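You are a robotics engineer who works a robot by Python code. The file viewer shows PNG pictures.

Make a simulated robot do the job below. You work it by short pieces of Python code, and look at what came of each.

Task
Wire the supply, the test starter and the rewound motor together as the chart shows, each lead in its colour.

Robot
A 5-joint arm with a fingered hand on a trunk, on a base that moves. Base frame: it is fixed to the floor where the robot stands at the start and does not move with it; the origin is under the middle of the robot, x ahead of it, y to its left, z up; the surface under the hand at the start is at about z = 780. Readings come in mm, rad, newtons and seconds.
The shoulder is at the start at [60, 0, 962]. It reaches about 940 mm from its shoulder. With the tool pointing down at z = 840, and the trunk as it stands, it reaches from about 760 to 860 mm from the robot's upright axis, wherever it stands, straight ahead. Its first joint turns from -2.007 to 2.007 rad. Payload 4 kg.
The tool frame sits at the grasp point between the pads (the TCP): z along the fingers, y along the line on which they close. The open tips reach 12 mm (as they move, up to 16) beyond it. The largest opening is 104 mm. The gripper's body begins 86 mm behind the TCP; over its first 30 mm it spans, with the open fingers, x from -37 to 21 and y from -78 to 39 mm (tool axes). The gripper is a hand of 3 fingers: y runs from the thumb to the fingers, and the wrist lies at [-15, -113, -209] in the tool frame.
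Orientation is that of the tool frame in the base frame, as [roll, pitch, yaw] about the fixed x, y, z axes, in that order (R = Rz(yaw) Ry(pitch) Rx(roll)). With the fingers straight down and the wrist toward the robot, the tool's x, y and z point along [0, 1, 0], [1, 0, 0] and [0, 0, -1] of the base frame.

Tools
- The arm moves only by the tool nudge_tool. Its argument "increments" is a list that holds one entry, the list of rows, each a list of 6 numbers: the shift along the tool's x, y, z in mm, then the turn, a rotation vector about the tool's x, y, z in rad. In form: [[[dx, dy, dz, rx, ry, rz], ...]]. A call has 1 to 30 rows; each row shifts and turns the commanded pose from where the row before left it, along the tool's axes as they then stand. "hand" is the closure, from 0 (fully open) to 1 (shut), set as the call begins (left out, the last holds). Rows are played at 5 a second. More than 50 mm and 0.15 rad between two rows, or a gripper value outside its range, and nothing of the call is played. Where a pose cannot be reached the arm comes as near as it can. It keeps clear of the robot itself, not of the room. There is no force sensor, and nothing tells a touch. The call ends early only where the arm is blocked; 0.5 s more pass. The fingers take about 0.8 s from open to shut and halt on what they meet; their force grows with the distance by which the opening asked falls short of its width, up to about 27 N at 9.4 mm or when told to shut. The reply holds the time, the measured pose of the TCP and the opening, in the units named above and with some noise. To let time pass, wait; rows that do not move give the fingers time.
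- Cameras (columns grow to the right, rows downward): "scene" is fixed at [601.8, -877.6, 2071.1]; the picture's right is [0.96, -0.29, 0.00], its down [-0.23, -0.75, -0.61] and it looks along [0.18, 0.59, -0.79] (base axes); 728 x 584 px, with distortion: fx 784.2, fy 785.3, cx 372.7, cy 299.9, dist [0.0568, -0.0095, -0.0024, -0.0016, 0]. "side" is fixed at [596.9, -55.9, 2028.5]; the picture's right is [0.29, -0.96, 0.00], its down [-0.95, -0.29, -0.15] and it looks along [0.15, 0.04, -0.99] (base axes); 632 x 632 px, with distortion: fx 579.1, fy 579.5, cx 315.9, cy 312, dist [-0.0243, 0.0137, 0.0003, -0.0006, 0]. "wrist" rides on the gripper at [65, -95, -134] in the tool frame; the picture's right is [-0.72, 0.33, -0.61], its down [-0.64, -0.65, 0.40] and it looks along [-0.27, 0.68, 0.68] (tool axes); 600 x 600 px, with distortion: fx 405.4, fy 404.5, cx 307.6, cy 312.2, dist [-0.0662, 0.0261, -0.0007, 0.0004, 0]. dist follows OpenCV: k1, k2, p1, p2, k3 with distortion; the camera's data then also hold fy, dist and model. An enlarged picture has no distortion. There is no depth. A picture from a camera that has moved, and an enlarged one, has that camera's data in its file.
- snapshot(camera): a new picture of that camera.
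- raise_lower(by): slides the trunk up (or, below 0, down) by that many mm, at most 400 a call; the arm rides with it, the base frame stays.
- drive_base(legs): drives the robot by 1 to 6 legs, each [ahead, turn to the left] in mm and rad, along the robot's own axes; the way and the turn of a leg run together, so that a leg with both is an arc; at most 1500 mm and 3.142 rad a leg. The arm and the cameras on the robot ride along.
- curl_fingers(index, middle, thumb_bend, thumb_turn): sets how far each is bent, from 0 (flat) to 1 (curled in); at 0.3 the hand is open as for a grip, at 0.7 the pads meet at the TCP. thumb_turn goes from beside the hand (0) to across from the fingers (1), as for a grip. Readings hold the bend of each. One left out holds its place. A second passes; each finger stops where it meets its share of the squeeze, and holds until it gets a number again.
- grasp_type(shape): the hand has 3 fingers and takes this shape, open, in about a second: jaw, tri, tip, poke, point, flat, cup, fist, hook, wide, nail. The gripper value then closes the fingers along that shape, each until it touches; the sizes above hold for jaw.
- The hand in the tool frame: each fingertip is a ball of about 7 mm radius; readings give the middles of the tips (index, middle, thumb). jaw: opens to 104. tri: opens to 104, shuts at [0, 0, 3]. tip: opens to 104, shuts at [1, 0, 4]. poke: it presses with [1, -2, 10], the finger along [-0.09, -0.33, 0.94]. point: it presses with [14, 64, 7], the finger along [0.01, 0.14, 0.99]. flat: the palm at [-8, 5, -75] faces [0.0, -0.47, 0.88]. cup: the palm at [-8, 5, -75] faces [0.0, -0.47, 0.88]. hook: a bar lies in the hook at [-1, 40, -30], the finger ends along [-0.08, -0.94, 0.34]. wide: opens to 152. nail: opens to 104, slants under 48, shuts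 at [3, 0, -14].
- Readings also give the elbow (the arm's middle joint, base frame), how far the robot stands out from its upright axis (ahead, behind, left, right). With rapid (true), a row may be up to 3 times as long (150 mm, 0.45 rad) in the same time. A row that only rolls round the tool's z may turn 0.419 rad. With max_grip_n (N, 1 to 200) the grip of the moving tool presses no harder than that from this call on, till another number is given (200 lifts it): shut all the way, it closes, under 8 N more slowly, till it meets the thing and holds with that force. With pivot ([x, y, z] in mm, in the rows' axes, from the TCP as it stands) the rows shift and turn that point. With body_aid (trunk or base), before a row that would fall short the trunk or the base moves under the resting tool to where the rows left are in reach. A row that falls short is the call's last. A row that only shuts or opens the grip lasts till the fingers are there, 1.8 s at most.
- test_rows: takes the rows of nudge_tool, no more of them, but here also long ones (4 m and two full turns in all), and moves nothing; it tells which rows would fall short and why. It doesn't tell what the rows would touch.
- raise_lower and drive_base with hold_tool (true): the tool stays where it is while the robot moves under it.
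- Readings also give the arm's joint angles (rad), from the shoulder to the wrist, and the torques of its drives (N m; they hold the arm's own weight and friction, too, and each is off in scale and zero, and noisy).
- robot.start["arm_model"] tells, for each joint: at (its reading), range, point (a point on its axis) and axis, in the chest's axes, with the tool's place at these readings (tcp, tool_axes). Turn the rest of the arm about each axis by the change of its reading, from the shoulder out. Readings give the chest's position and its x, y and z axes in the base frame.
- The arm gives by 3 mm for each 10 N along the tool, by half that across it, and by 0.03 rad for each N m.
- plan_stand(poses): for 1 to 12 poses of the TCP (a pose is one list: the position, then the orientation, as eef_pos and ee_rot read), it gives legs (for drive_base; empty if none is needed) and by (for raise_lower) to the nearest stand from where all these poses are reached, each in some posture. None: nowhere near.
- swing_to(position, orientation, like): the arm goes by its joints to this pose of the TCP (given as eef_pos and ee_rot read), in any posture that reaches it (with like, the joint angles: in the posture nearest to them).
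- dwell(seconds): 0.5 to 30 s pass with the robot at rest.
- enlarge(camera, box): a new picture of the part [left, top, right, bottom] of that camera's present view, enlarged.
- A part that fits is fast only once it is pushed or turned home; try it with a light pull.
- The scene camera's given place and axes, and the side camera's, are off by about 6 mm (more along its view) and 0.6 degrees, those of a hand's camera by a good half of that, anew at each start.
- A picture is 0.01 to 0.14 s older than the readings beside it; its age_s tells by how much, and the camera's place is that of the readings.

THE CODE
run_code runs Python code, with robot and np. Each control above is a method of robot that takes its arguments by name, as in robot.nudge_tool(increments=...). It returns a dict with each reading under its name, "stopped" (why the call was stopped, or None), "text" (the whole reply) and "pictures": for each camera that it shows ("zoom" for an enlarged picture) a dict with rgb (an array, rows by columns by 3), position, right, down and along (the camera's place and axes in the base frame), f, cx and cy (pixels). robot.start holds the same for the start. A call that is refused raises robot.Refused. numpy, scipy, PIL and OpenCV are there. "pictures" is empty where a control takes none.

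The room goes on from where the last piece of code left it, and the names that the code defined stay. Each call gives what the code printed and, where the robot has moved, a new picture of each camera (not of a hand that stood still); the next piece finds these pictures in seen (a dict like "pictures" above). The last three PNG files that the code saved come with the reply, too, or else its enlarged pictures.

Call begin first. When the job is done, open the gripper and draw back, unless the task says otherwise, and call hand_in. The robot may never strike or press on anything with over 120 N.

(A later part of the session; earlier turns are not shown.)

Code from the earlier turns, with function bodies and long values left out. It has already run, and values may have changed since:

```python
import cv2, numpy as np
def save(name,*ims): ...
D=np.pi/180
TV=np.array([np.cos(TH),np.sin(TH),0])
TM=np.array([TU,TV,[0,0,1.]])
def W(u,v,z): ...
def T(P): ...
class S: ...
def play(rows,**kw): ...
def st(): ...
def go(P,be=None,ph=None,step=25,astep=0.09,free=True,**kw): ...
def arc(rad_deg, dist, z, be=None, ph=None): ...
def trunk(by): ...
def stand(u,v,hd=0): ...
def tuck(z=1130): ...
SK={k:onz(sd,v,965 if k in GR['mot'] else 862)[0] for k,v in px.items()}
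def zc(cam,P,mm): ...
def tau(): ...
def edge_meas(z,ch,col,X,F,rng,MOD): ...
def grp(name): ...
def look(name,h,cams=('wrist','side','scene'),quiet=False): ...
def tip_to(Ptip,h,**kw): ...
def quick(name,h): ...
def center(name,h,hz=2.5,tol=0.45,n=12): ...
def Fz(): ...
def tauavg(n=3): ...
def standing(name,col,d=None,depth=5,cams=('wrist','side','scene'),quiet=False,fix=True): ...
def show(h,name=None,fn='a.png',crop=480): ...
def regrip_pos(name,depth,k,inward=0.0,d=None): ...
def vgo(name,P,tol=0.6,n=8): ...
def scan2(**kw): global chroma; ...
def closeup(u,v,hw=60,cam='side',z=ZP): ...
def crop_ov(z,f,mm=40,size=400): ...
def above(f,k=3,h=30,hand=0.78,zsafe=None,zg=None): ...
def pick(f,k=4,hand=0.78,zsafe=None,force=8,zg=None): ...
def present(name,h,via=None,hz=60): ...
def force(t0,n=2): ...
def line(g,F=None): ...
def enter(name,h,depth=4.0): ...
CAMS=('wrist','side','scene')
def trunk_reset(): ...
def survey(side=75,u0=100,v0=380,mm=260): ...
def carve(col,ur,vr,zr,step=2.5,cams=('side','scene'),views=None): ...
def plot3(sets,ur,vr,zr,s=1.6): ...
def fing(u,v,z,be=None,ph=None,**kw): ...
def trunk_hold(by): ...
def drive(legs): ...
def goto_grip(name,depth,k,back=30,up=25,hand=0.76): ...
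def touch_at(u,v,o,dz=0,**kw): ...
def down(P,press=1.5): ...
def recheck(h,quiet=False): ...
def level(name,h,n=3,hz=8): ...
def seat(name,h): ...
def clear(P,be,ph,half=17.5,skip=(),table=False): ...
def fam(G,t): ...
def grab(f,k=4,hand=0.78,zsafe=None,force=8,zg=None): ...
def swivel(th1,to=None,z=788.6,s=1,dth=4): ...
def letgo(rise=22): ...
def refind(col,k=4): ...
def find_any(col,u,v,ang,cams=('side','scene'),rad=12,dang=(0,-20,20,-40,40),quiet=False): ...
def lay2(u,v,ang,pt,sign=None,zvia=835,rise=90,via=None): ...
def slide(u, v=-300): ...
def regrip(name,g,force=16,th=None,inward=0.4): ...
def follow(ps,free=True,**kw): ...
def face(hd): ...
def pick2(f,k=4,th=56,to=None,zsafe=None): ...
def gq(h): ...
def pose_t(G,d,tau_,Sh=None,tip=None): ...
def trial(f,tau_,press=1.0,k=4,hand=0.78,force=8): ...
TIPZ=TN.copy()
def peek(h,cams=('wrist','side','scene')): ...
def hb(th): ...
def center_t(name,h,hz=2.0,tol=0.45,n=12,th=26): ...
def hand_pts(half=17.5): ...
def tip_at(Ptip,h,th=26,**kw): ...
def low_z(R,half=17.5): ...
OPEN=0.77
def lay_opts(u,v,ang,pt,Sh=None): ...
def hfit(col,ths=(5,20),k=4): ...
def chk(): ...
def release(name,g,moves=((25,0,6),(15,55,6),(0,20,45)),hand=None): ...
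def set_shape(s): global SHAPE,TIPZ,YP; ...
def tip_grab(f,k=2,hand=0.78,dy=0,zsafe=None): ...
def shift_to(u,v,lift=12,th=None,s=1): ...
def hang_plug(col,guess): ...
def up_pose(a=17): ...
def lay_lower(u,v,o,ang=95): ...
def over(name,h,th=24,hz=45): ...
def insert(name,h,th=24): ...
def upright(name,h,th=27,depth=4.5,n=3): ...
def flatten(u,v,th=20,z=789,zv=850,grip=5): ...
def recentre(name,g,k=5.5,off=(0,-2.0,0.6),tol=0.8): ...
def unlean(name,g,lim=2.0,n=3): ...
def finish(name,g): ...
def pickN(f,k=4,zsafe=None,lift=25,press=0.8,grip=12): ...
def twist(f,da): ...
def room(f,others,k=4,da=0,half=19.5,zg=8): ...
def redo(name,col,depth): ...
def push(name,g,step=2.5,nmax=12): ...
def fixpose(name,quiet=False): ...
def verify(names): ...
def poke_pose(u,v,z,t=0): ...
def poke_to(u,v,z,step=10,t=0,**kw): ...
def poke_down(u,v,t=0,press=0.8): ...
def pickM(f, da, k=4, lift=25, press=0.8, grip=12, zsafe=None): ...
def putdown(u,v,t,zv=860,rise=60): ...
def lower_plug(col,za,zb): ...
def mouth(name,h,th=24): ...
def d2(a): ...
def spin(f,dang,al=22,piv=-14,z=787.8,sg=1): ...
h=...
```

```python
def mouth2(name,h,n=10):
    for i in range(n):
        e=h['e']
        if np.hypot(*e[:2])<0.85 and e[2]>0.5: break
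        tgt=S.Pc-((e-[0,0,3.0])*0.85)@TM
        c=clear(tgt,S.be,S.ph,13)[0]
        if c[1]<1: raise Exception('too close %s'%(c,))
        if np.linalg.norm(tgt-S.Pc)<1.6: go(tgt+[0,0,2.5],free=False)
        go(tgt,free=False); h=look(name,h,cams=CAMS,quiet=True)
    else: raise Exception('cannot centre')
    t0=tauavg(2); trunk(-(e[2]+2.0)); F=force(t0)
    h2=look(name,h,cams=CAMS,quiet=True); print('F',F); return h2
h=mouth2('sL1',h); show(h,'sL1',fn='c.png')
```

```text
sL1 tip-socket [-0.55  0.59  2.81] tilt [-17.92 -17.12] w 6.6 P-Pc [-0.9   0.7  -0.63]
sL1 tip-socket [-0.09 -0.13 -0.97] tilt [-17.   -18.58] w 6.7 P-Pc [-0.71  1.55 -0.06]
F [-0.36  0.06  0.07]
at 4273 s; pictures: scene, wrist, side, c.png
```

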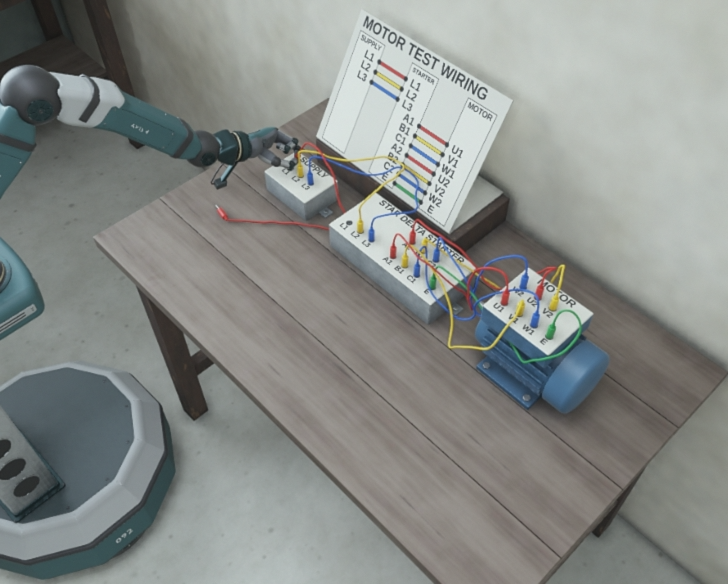

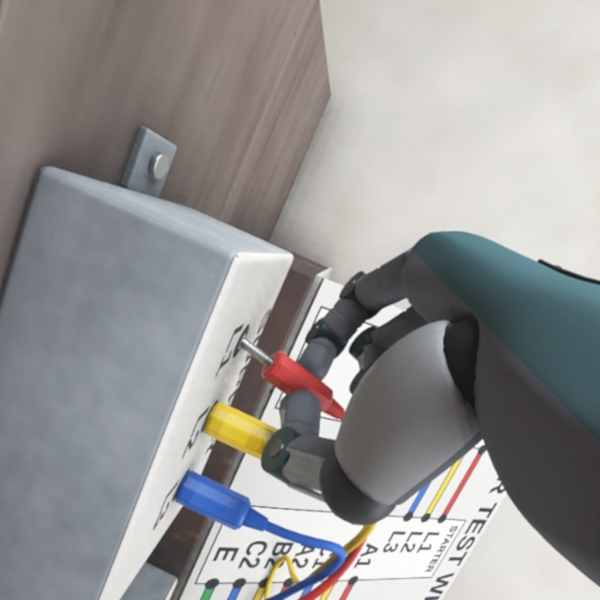

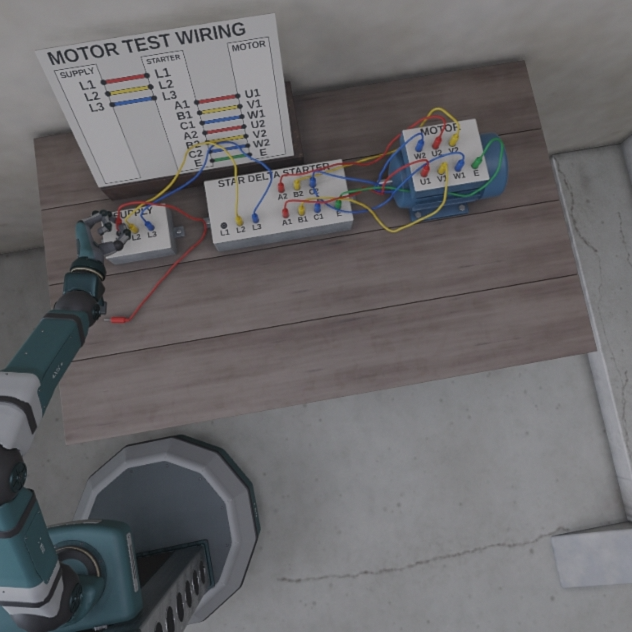

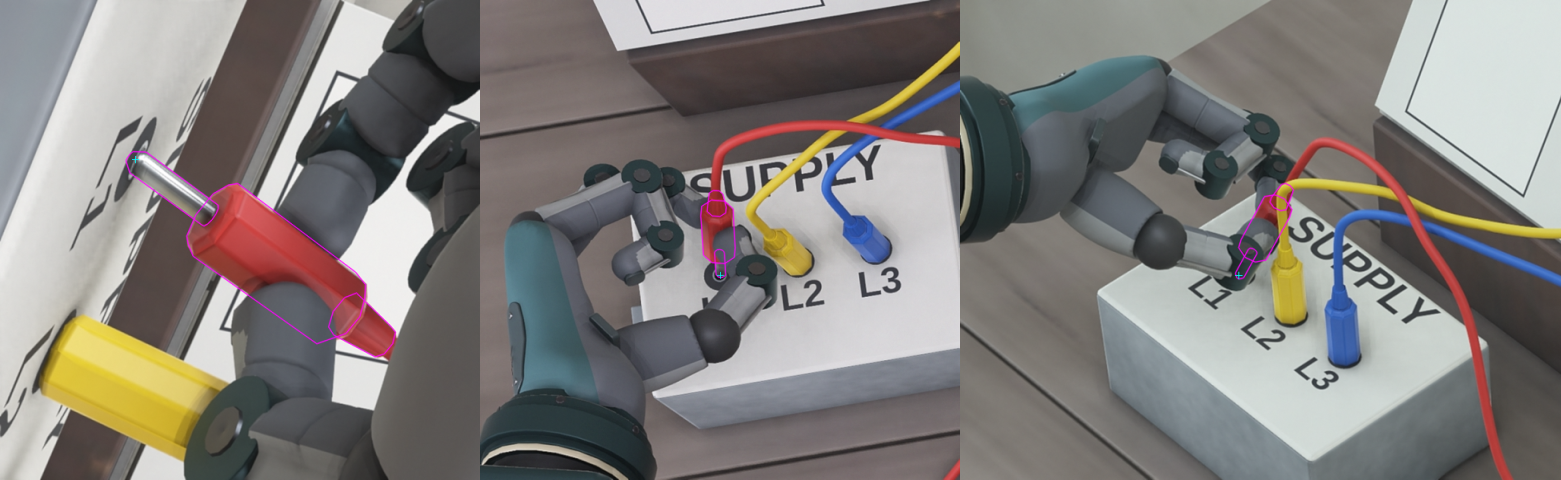

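```python
trunk(-1.2); h=look('sL1',h,cams=CAMS,quiet=True)
g=upright('sL1',h,n=4); g,ok=finish('sL1',g); print(ok); show(g,'sL1',fn='d.png')
```

```text
sL1 tip-socket [-0.59 -0.51 -1.86] tilt [-17.59 -19.02] w 6.7 P-Pc [-0.79  1.68 -0.02]
  depth 2.3 tilt [-16.5 -14.4] k 5.0 off [-0.1 -3.6  0.5] [56, 39, 19] 106 w 6.2 F [0.5 1.3 0.2] give -0.3
  depth 2.7 tilt [ -9.8 -10. ] k 4.1 off [-0.5 -2.5  1.9] [57, 32, 38] 121 w 6.2 F [ 0.5 -0.5  1.9] give 0.2
  depth 2.8 tilt [-6.3 -7.1] k 3.7 off [-0.5 -2.8  1.4] [63, 29, 43] 130 w 6.2 F [1.3 0.5 3.4] give 0.4
  depth 4.6 tilt [-0.2 -2.3] k 3.7 off [-0.6 -2.7  1.2] [63, 27, 51] 140 w 6.2 F [0.5 0.6 3.7] give -0.1
  depth 4.5 tilt [2.4 0.9] k 1.8 off [ 1.3 -3.1 -2.3] [59, 30, 48] 131 w 6.2 F None give -1.8
  unlean [1.3 0.5]  depth 3.3 tilt [ 2.1 -0.2] k 2.0 off [ 0.9 -3.  -1.8] [57, 30, 48] 135 w 6.4 F None give -0.6
  unlean [ 1.15 -0.12]  depth 3.2 tilt [-0.1 -0.1] k 2.3 off [ 0.2 -1.9 -0.3] [58, 28, 48] 133 w 6.5 F None give -0.2
  depth 4.9 tilt [-0.8  0.8] k 2.1 off [ 0.2 -2.6 -0.2] [61, 28, 43] 128 w 6.4 F [ 0.2 -0.1  2.6] give 0.5
  depth 8.1 tilt [-1.1  1.2] k 2.2 off [ 0.7 -3.4 -1.1] [61, 29, 41] 128 w 6.6 F [ 0.4 -0.7  1.2] give -0.0
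  depth 9.1 tilt [-0.3  1.5] k 2.0 off [ 0.6 -3.2 -1. ] [61, 27, 42] 124 w 6.7 F [0.9 0.  3.6] give 1.3
  depth 10.2 tilt [-0.3  1.1] k 1.6 off [ 0.4 -2.9 -0.7] [60, 29, 44] 127 w 6.7 F [ 0.8 -0.8  5.5] give 2.3
  depth 11.1 tilt [1.1 0.5] k 1.0 off [ 0.  -2.2 -0.1] [55, 30, 45] 125 w 7.5 F [ 1.  -1.1  7.5] give 3.3
no sockets seen
  depth 16.1 tilt [ 1.1 -0.8] k 2.6 off [ 0.8 -2.8 -1.7] [53, 31, 42] 116 w 6.1 F [1.4 1.4 5.5] give 2.3
  depth 15.3 tilt [0.9 0.4] k 0.9 off [ 0.4 -2.8 -0.8] [52, 31, 45] 126 w 6.2 F [ 1.6 -0.1  7.4] give 3.9
True
at 4304 s; pictures: scene, wrist, side, d.png
```

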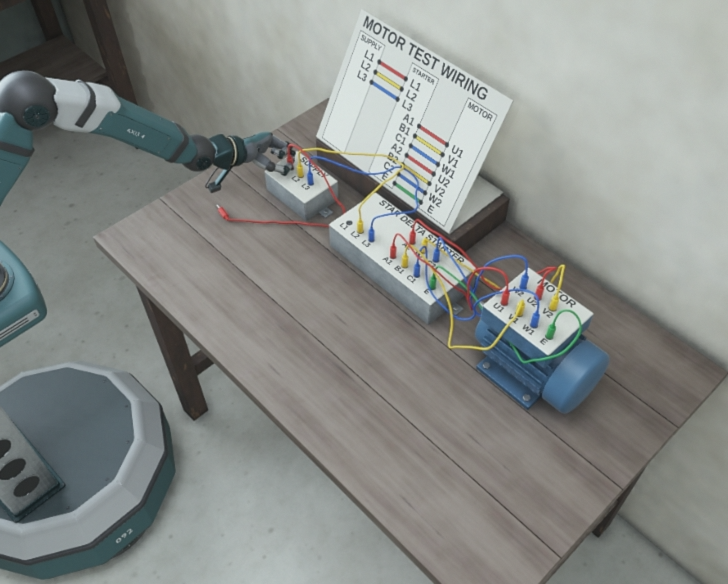

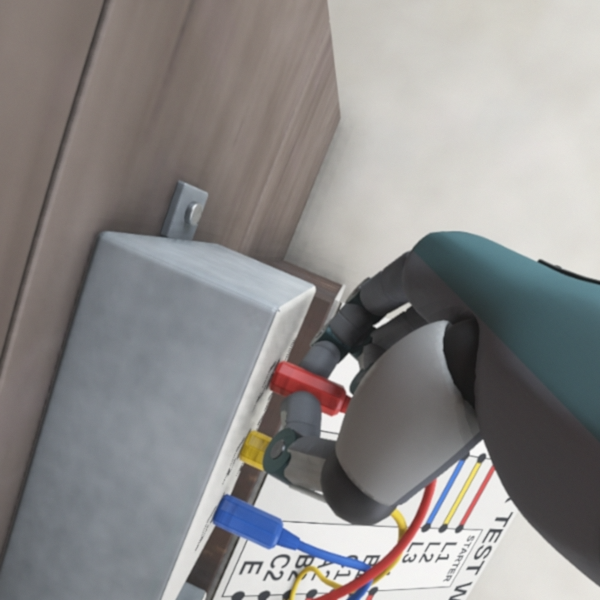

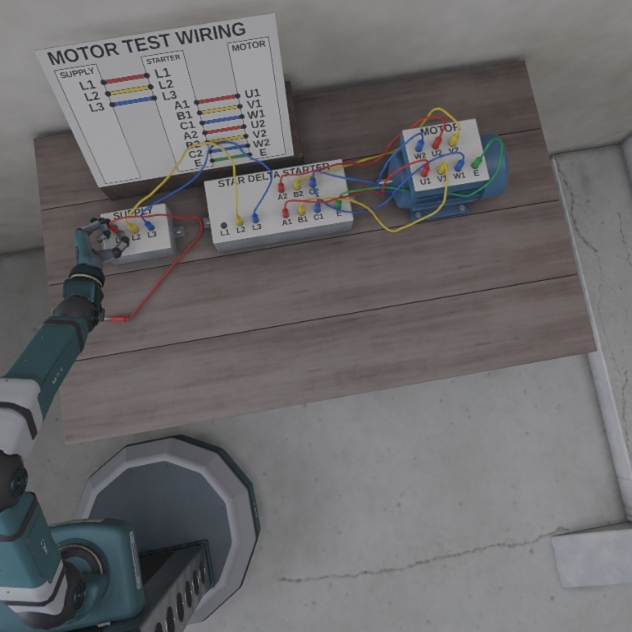

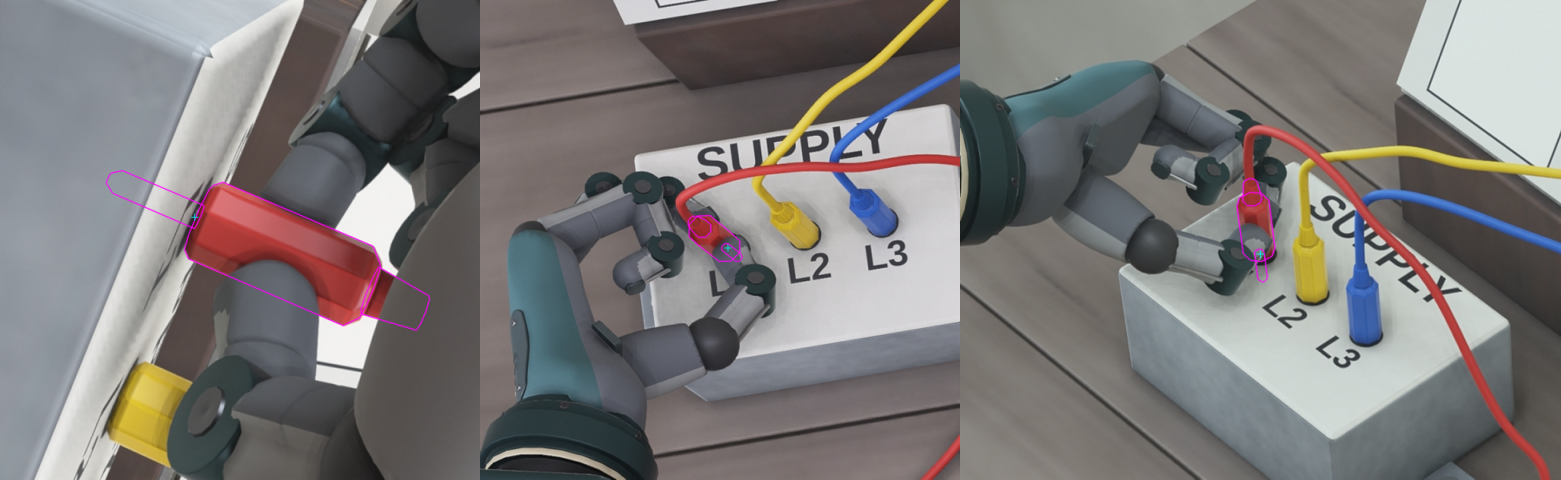

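```python
t0=tauavg(2); trunk(-1.5); F=force(t0); g=standing('sL1','r',depth=15.6,quiet=True,cams=CAMS); line(g,F)
t=release('sL1',g,moves=((25,0,8),(15,25,25),(0,20,40))); trunk_reset()
p=T(S.Pc); go(W(p[0]-10,p[1]-40,1030),step=20); tuck()
verify(['sL1','sL2','sL3'])
f=find_any('r',-430,250,-80,rad=25); save('b.png',*f['views']); st()
```

```text
depth 15.9 tilt [0.2 0.3] k 0.6 off [ 0.  -2.2 -0.1] [52, 30, 45] 126 w 6.6 F [-1.   1.7  1.6] give 4.5
no sockets seen
pull test: depth 17.0 give -1.4
sL1 final depth 17.3 [-0.81 -0.56] [67, 43, 66]
sL1 r depth 16.1 [-0.34 -0.96] [52, 67]
sL2 y depth 15.9 [ 0.63 -0.45] [50, 69]
sL3 b depth 15.8 [ 0.82 -0.57] [47, 65]
r C [-424.97  244.9   786.5 ] ang -79.8 [81, 70] 141 med 0.08
TCP(uvz) [-567.91  248.69 1128.5 ] radial 0.2 be 134.8 ph -0.0 w 23.8 q [ 0.03 -0.1   1.72  0.73 -0.  ] base [-553.49 -311.52  959.5 ] hd -1.5 t 4323.0
at 4323 s; pictures: scene, wrist, side, b.png
```

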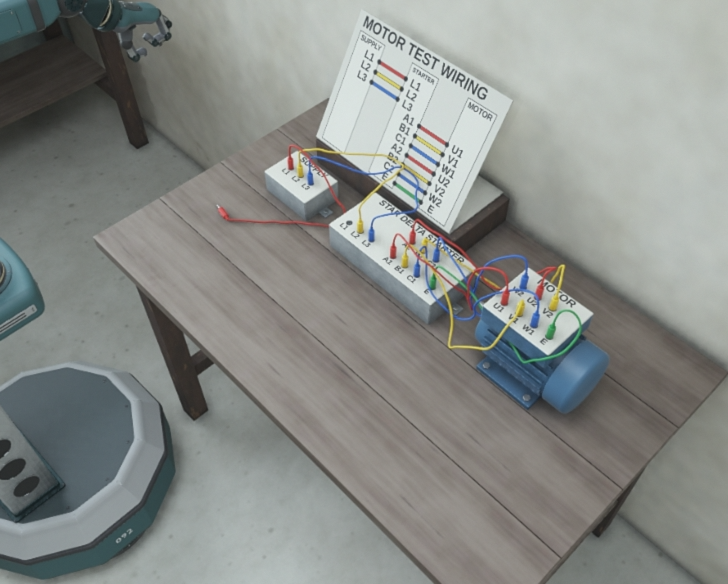

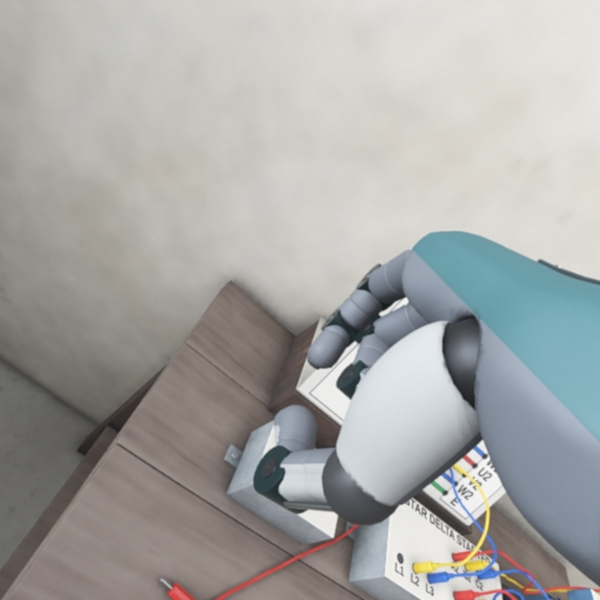

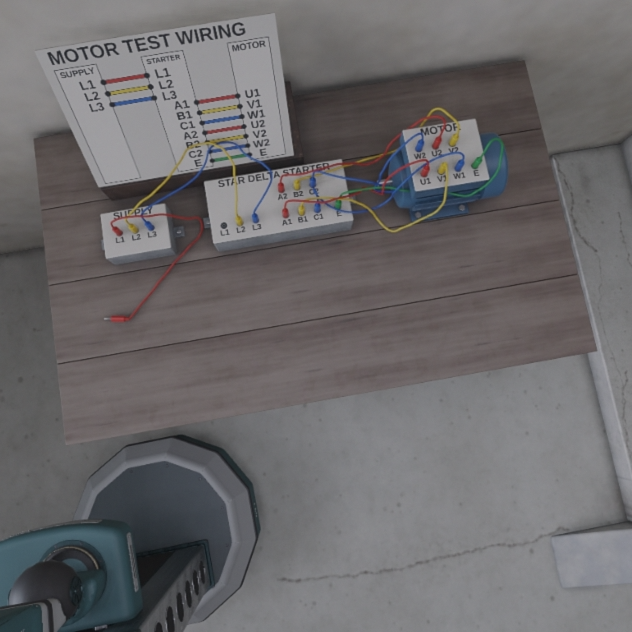

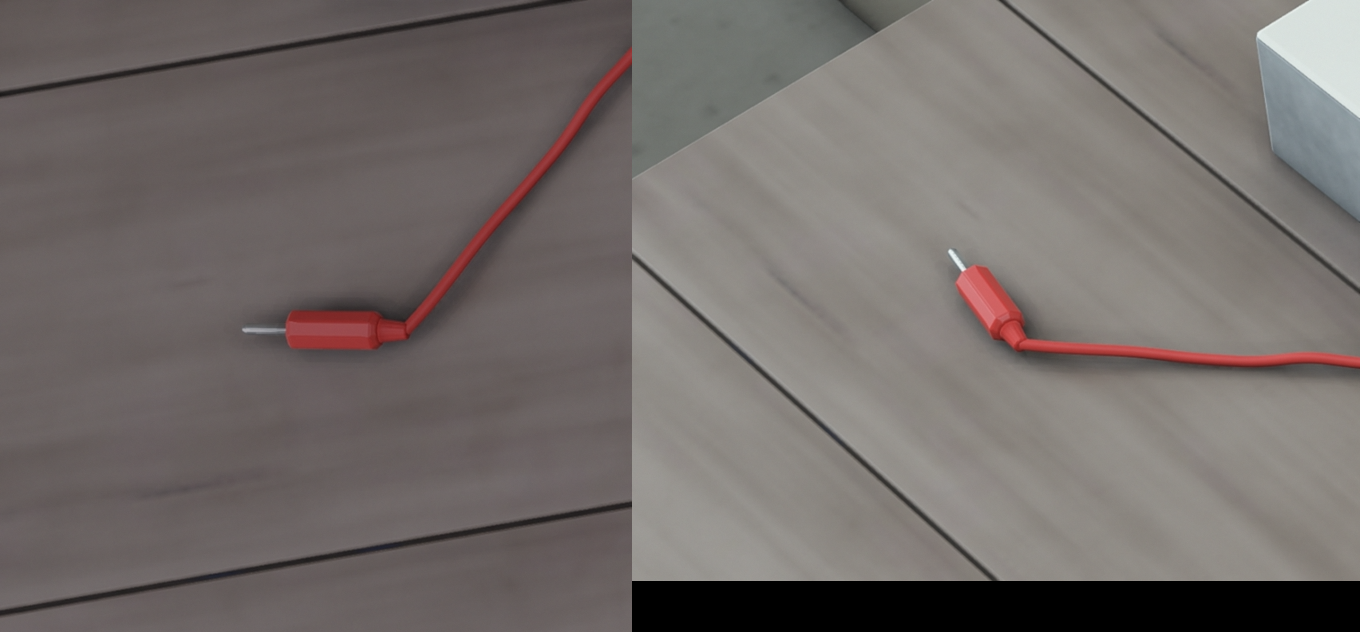

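```python
stand(-328,-330,0)
f=find_any('r',*T(f['C'])[:2],f['ang'],dang=(0,)); print(room(f,[]))
d=T(f['C'])-T(S.S); arc(np.degrees(np.arctan2(d[0],d[1])),490,950,145*D,0)
h=pickN(f,4.5,lift=25,press=2.0); print(gq(h))
save('c.png',h['pre'],zc('wrist',S.P+S.R@TIPZ,40)); st()
```

```text
TCP(uvz) [-321.49  233.22 1133.1 ] radial 2.1 be 134.9 ph -0.1 w 23.8 q [ 0.03 -0.1   1.71  0.74 -0.  ] base [-324.78 -328.39  958.4 ] hd 0.2 t 4332.9
r C [-425.01  244.96  786.5 ] ang -79.6 [26, 71] 94 med 0.09
('theta 14 s 1', [], 'table 1.2', True)
pick theta 14.2 s 1.0 be 140.8 ph 22.8 q [-0.14  0.41  0.    2.16  0.   -0.12  0.4 ]
wrist check [-0.23 -0.02  0.  ] [62] dy -0.6
down err [-1.76 -0.47  0.32] Fz 3.2
w 8.0 [4.5, 6.9, -13.7] [1.9, -15.8, -16.3]
held: theta 14.9 pt [ 0.96 -0.1   0.26] k 4.0 off [-1.24 -2.07  3.84] tt [34.73 -5.72 -1.82] [54] 52 dil [0.08]
3.971679131882365
TCP(uvz) [-422.09  244.86  797.5 ] radial -7.6 be 141.0 ph 22.6 w 8.0 q [-0.14  0.36  2.15 -0.06  0.4 ] base [-325.27 -328.25  958.9 ] hd 0.2 t 4345.8
at 4346 s; pictures: scene, wrist, side, c.png
```

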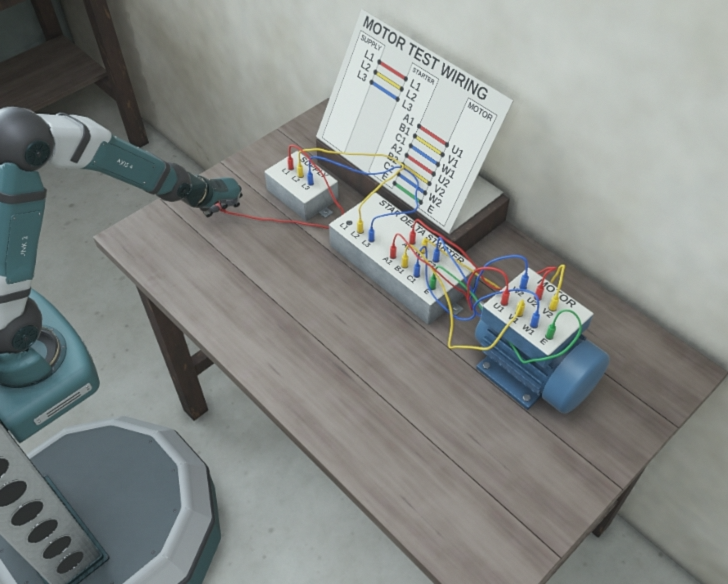

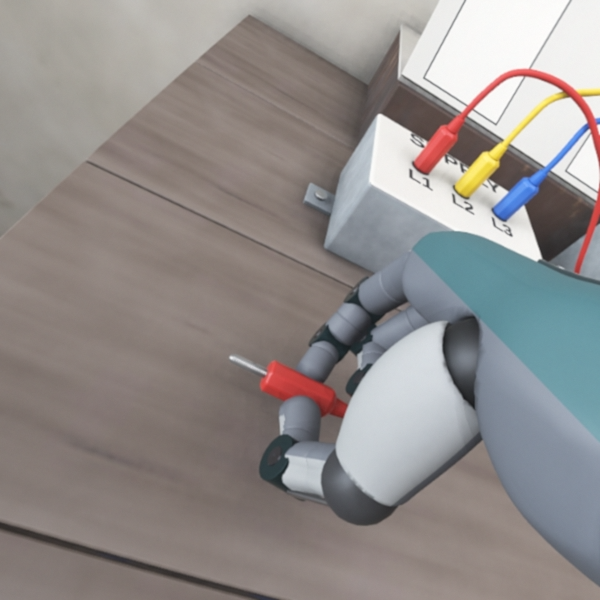

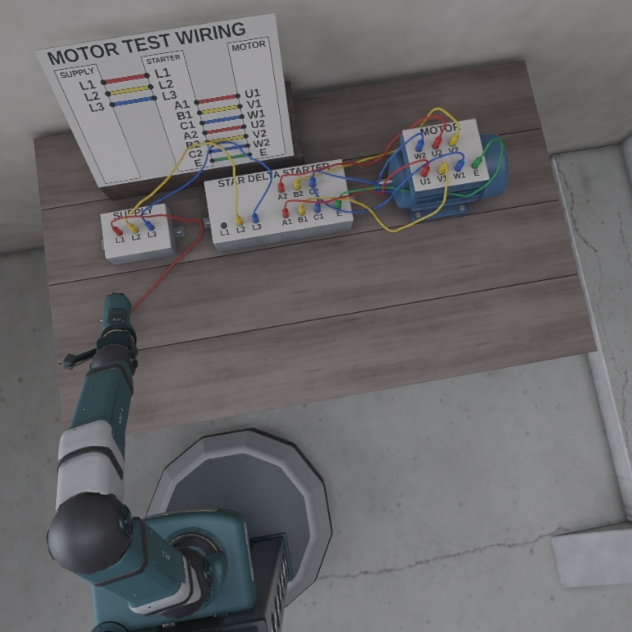

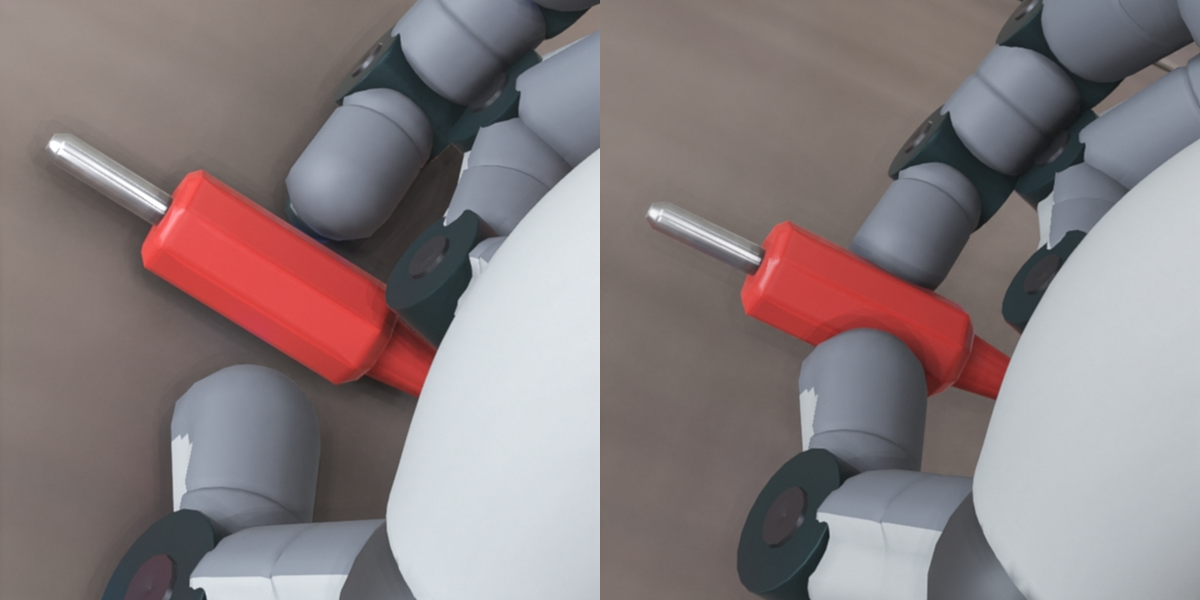

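```python
for tr in range(3):
    P0=S.Pc.copy(); go(P0-[0,0,18],step=8); go(P0-[0,0,23],step=3,free=False); play([[0]*6]*3,hand=OPEN); go(P0+[0,0,15],step=8)
    f=find_any('r',*T(f['C'])[:2],f['ang'],cams=('wrist','scene'))
    h=pickN(f,4.5,lift=25,press=2.5); print(gq(h))
    if gq(h)<3.2 and abs(h['pt'][1])<0.2: break
save('d.png',h['pre'],zc('wrist',S.P+S.R@TIPZ,40)); st()
```

```text
r C [-425.21  240.59  786.5 ] ang -85.3 [42, 69] 107 med 0.04
pick theta 9.8 s 1.0 be 141.9 ph 15.9 q [-0.14  0.41  0.    2.15  0.   -0.08  0.28]
wrist check [-0.89 -1.39  0.  ] [57] dy -0.8
down err [-1.55 -1.03 -0.02] Fz 6.0
w 7.8 [3.9, 10.0, -14.4] [3.3, -12.7, -15.8]
held: theta 11.8 pt [ 0.98 -0.    0.21] k 4.4 off [-0.05 -2.15  0.18] tt [36.89 -2.3  -7.16] [55] 52 dil [-0.13]
0.17923061458388886
TCP(uvz) [-421.07  241.32  797.8 ] radial -7.9 be 141.5 ph 15.8 w 7.8 q [-0.14  0.36  2.14 -0.03  0.28] base [-325.27 -328.25  958.9 ] hd 0.2 t 4361.0
at 4361 s; pictures: scene, wrist, side, d.png
```

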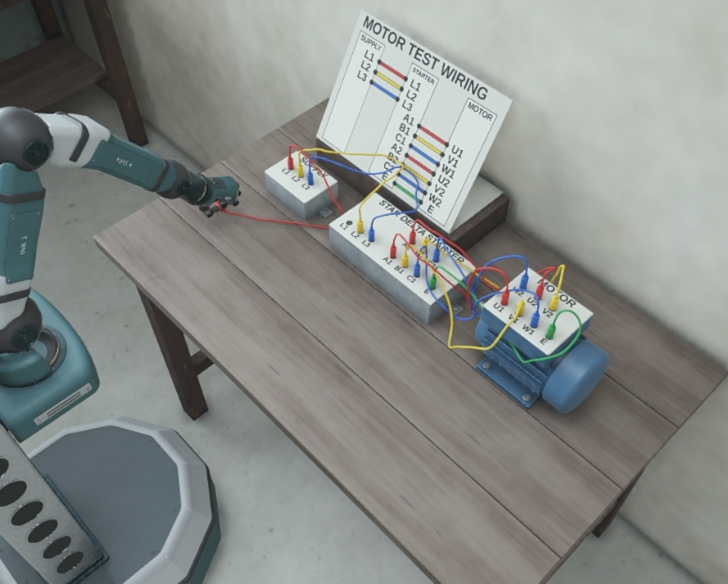

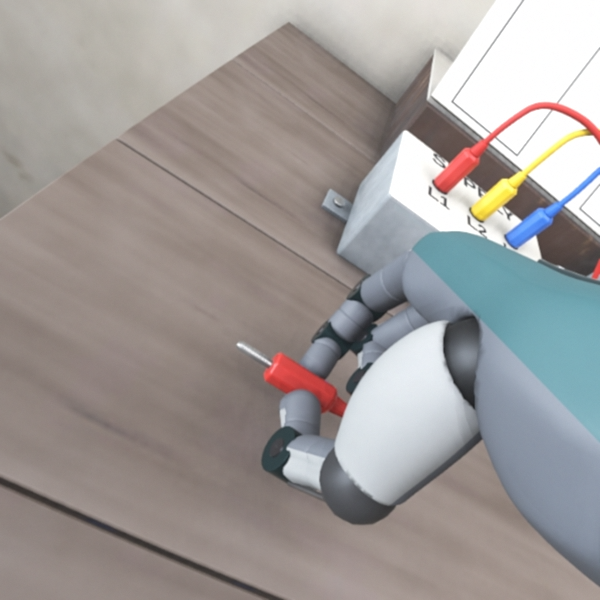

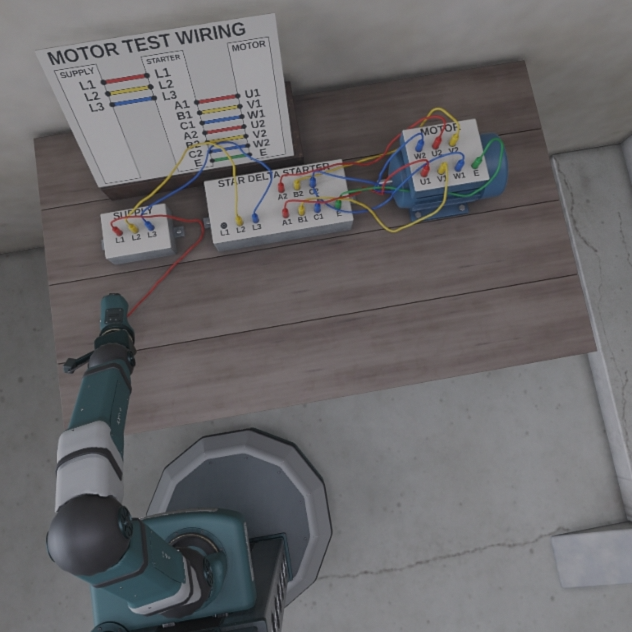

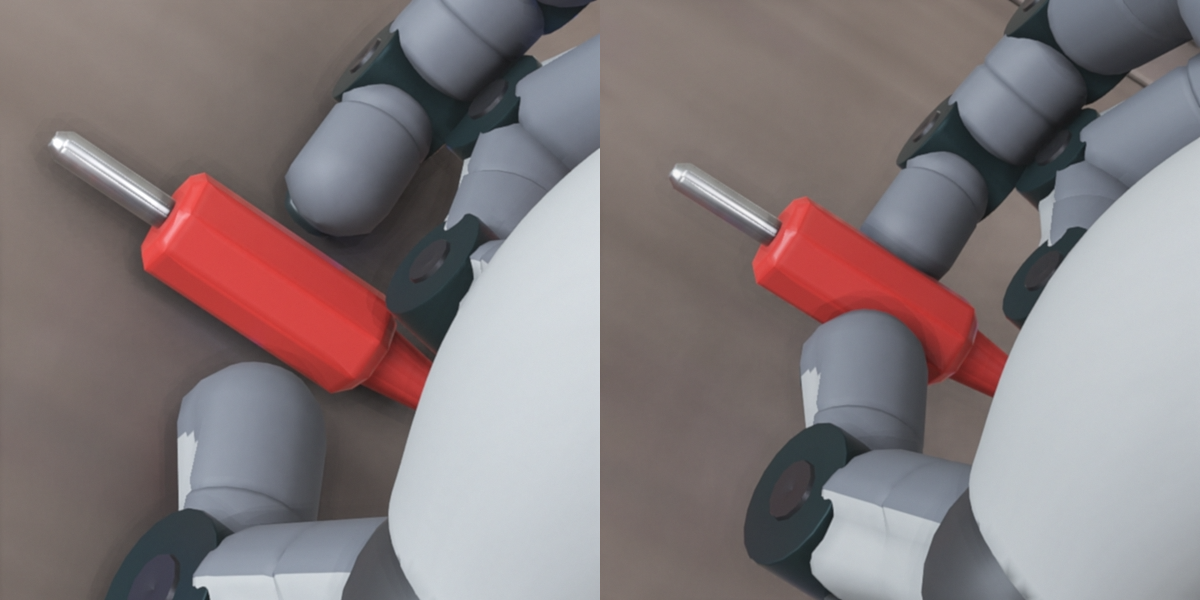

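```python
go(W(-400,195,850),140*D,12*D,step=12); chk()
go(W(-345,175,900),140*D,5*D,step=14); chk()
go(W(-255,185,940),135*D,-20*D,step=14); chk()
go(W(-175,225,960),*hb(24),step=14); chk()
h=hfit('r',(0,10))
za=zc('scene',W(-220,330,850),220); zb=zc('side',W(-220,330,850),220); save('b.png',za,zb); st()
```

```text
held theta 14.3 y 0.01 k 3.3 out 1.3 w 7.4 42
TCP(uvz) [-174.78  224.02  960.3 ] radial 13.7 be 108.9 ph -74.7 w 7.4 q [ 0.23 -0.01  2.42 -0.52 -1.3 ] base [-325.32 -328.34  958.9 ] hd 0.2 t 4369.6
at 4370 s; pictures: scene, wrist, side, b.png
```

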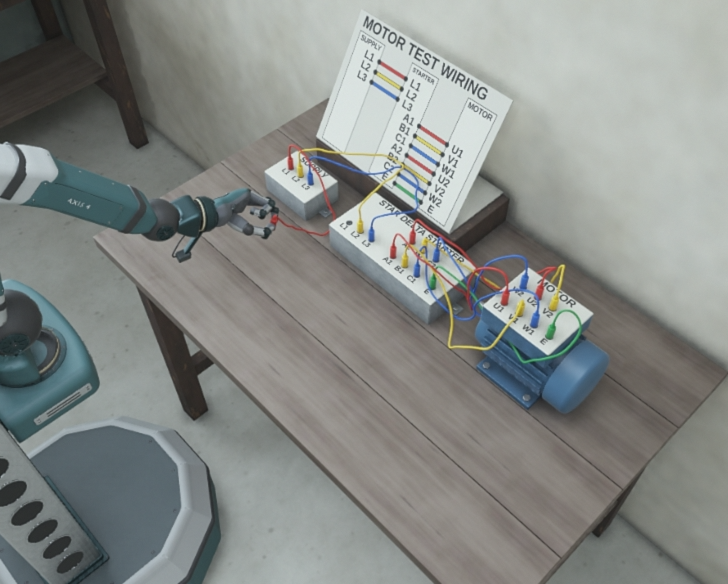

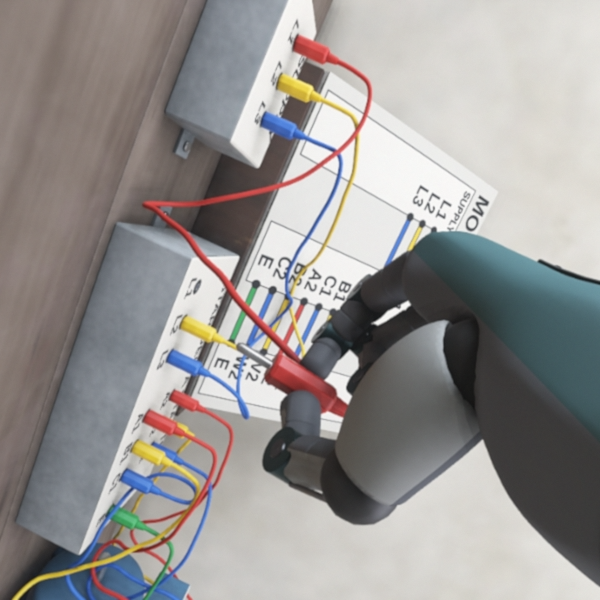

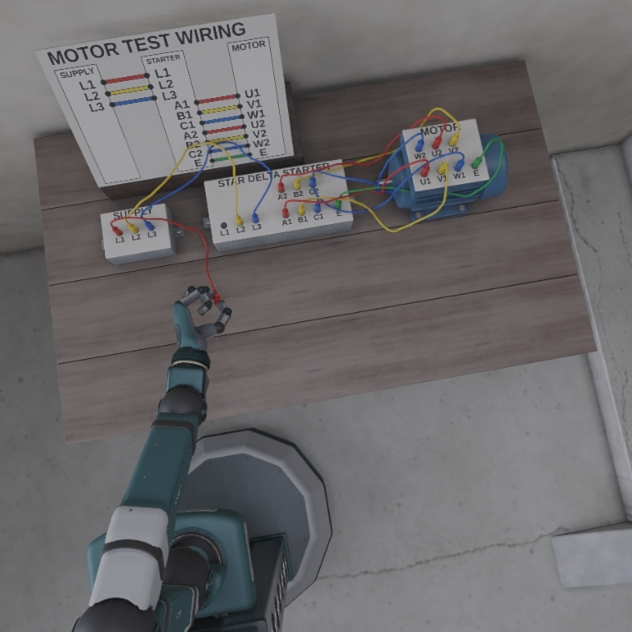

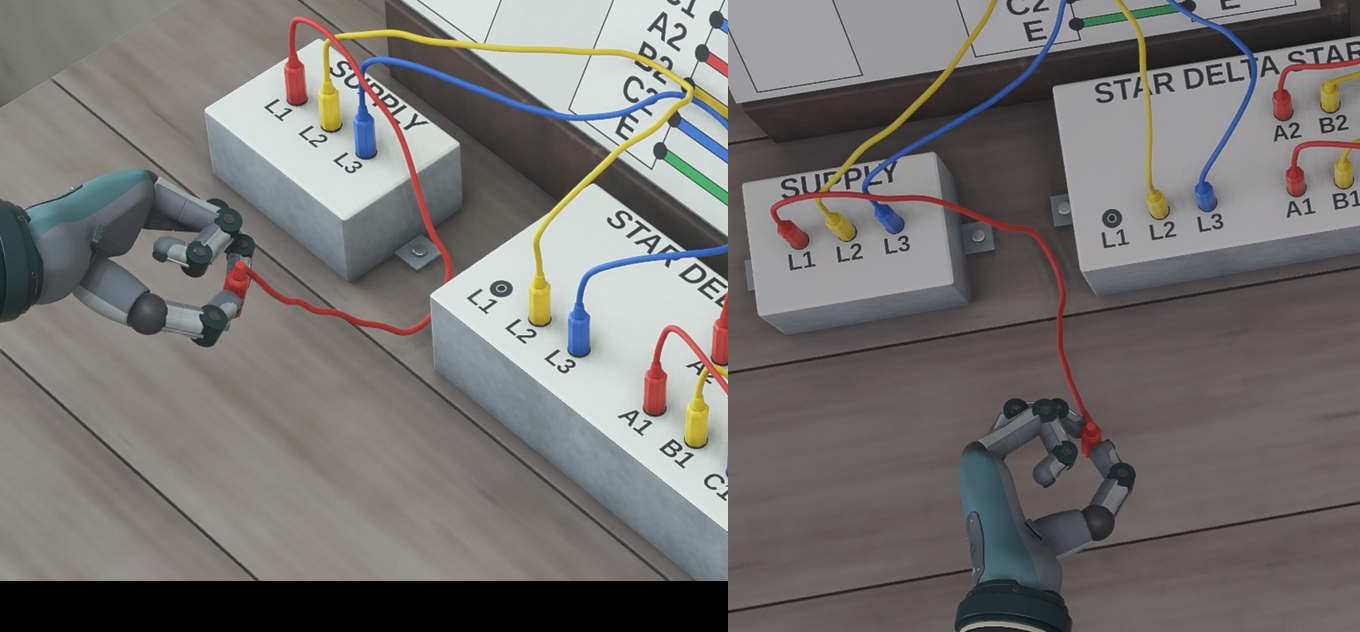

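```python
go(W(-150,290,1050),step=14); chk()
go(W(-145,415,1060),step=14); chk()
print(clear(S.Pc,S.be,S.ph,13))
go(W(-150,420,985),step=12); chk()
za=zc('scene',W(-200,420,880),170); zb=zc('side',W(-200,420,880),170); save('c.png',za,zb); st()
```

```text
[('chart', 79.1, 4), ('L2', 169.4, 3), ('L3', 173.9, 3)]
TCP(uvz) [-149.1   418.63  984.  ] radial 12.0 be 109.0 ph -75.1 w 7.4 q [ 0.2   0.44  1.72 -0.26 -1.31] base [-325.27 -328.25  958.9 ] hd 0.2 t 4376.2
at 4376 s; pictures: scene, wrist, side, c.png
```

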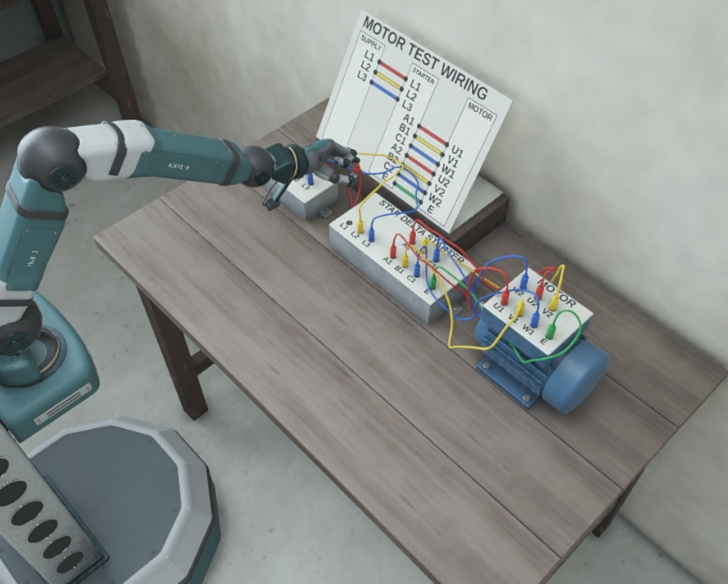

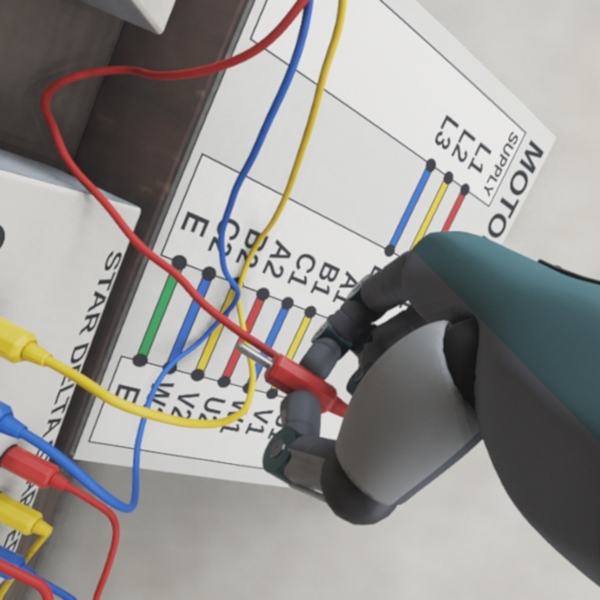

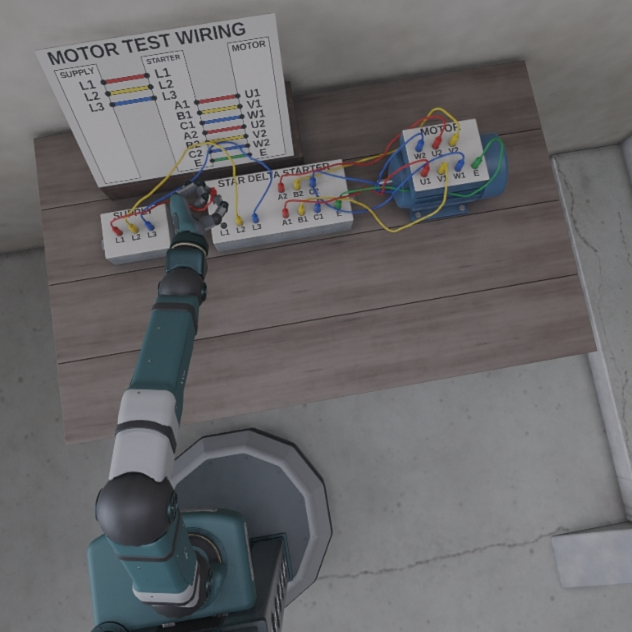

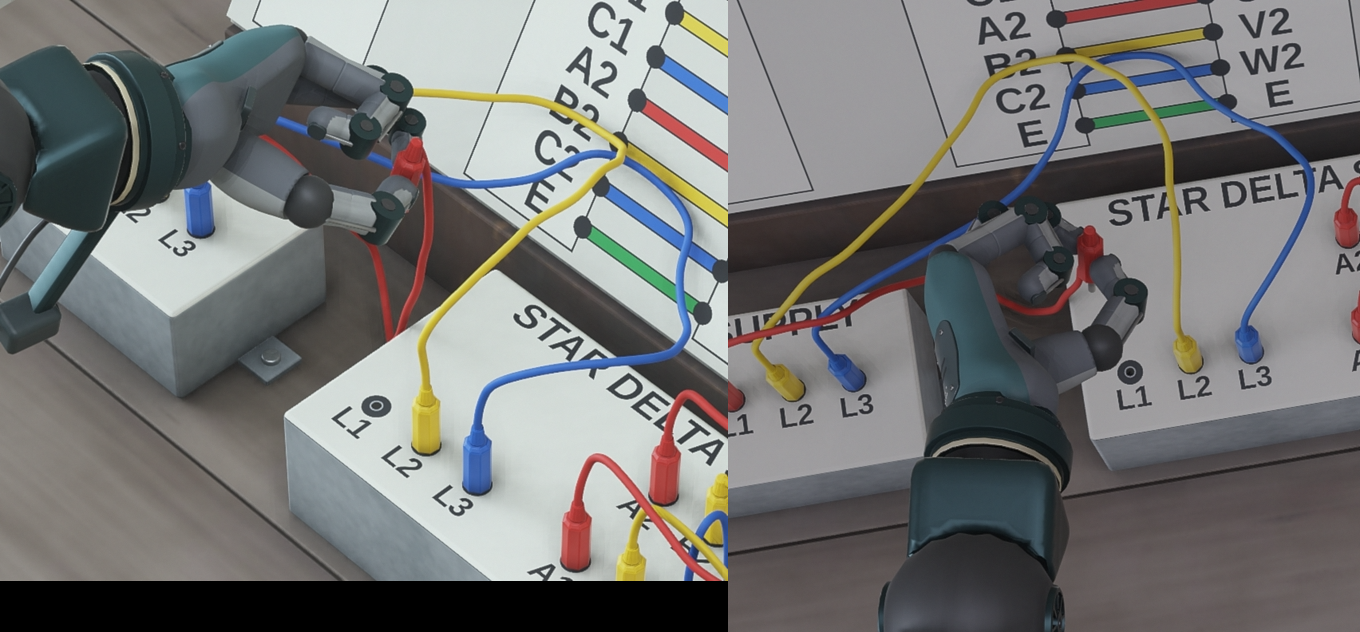

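```python
h=hfit('r',(10,20))
tip_at(SK['L1']+TV*28+[0,0,45],h,24,step=10); chk()
tip_at(SK['L1']+TV*24+[0,0,16],h,24,step=6); chk()
za=zc('scene',SK['L1']+[0,0,20],90); zb=zc('side',SK['L1']+[0,0,20],90); zw=zc('wrist',SK['L1']+TV*20+[0,0,25],70); save('d.png',zw,za,zb); st()
```

```text
held theta 11.9 y -0.01 k 4.2 out 0.5 w 7.4 49
TCP(uvz) [-148.58  430.35  896.1 ] radial 11.8 be 109.0 ph -74.9 w 7.4 q [ 0.2   0.61  1.73 -0.44 -1.31] base [-325.27 -328.25  958.9 ] hd 0.2 t 4379.5
at 4380 s; pictures: scene, wrist, side, d.png
```

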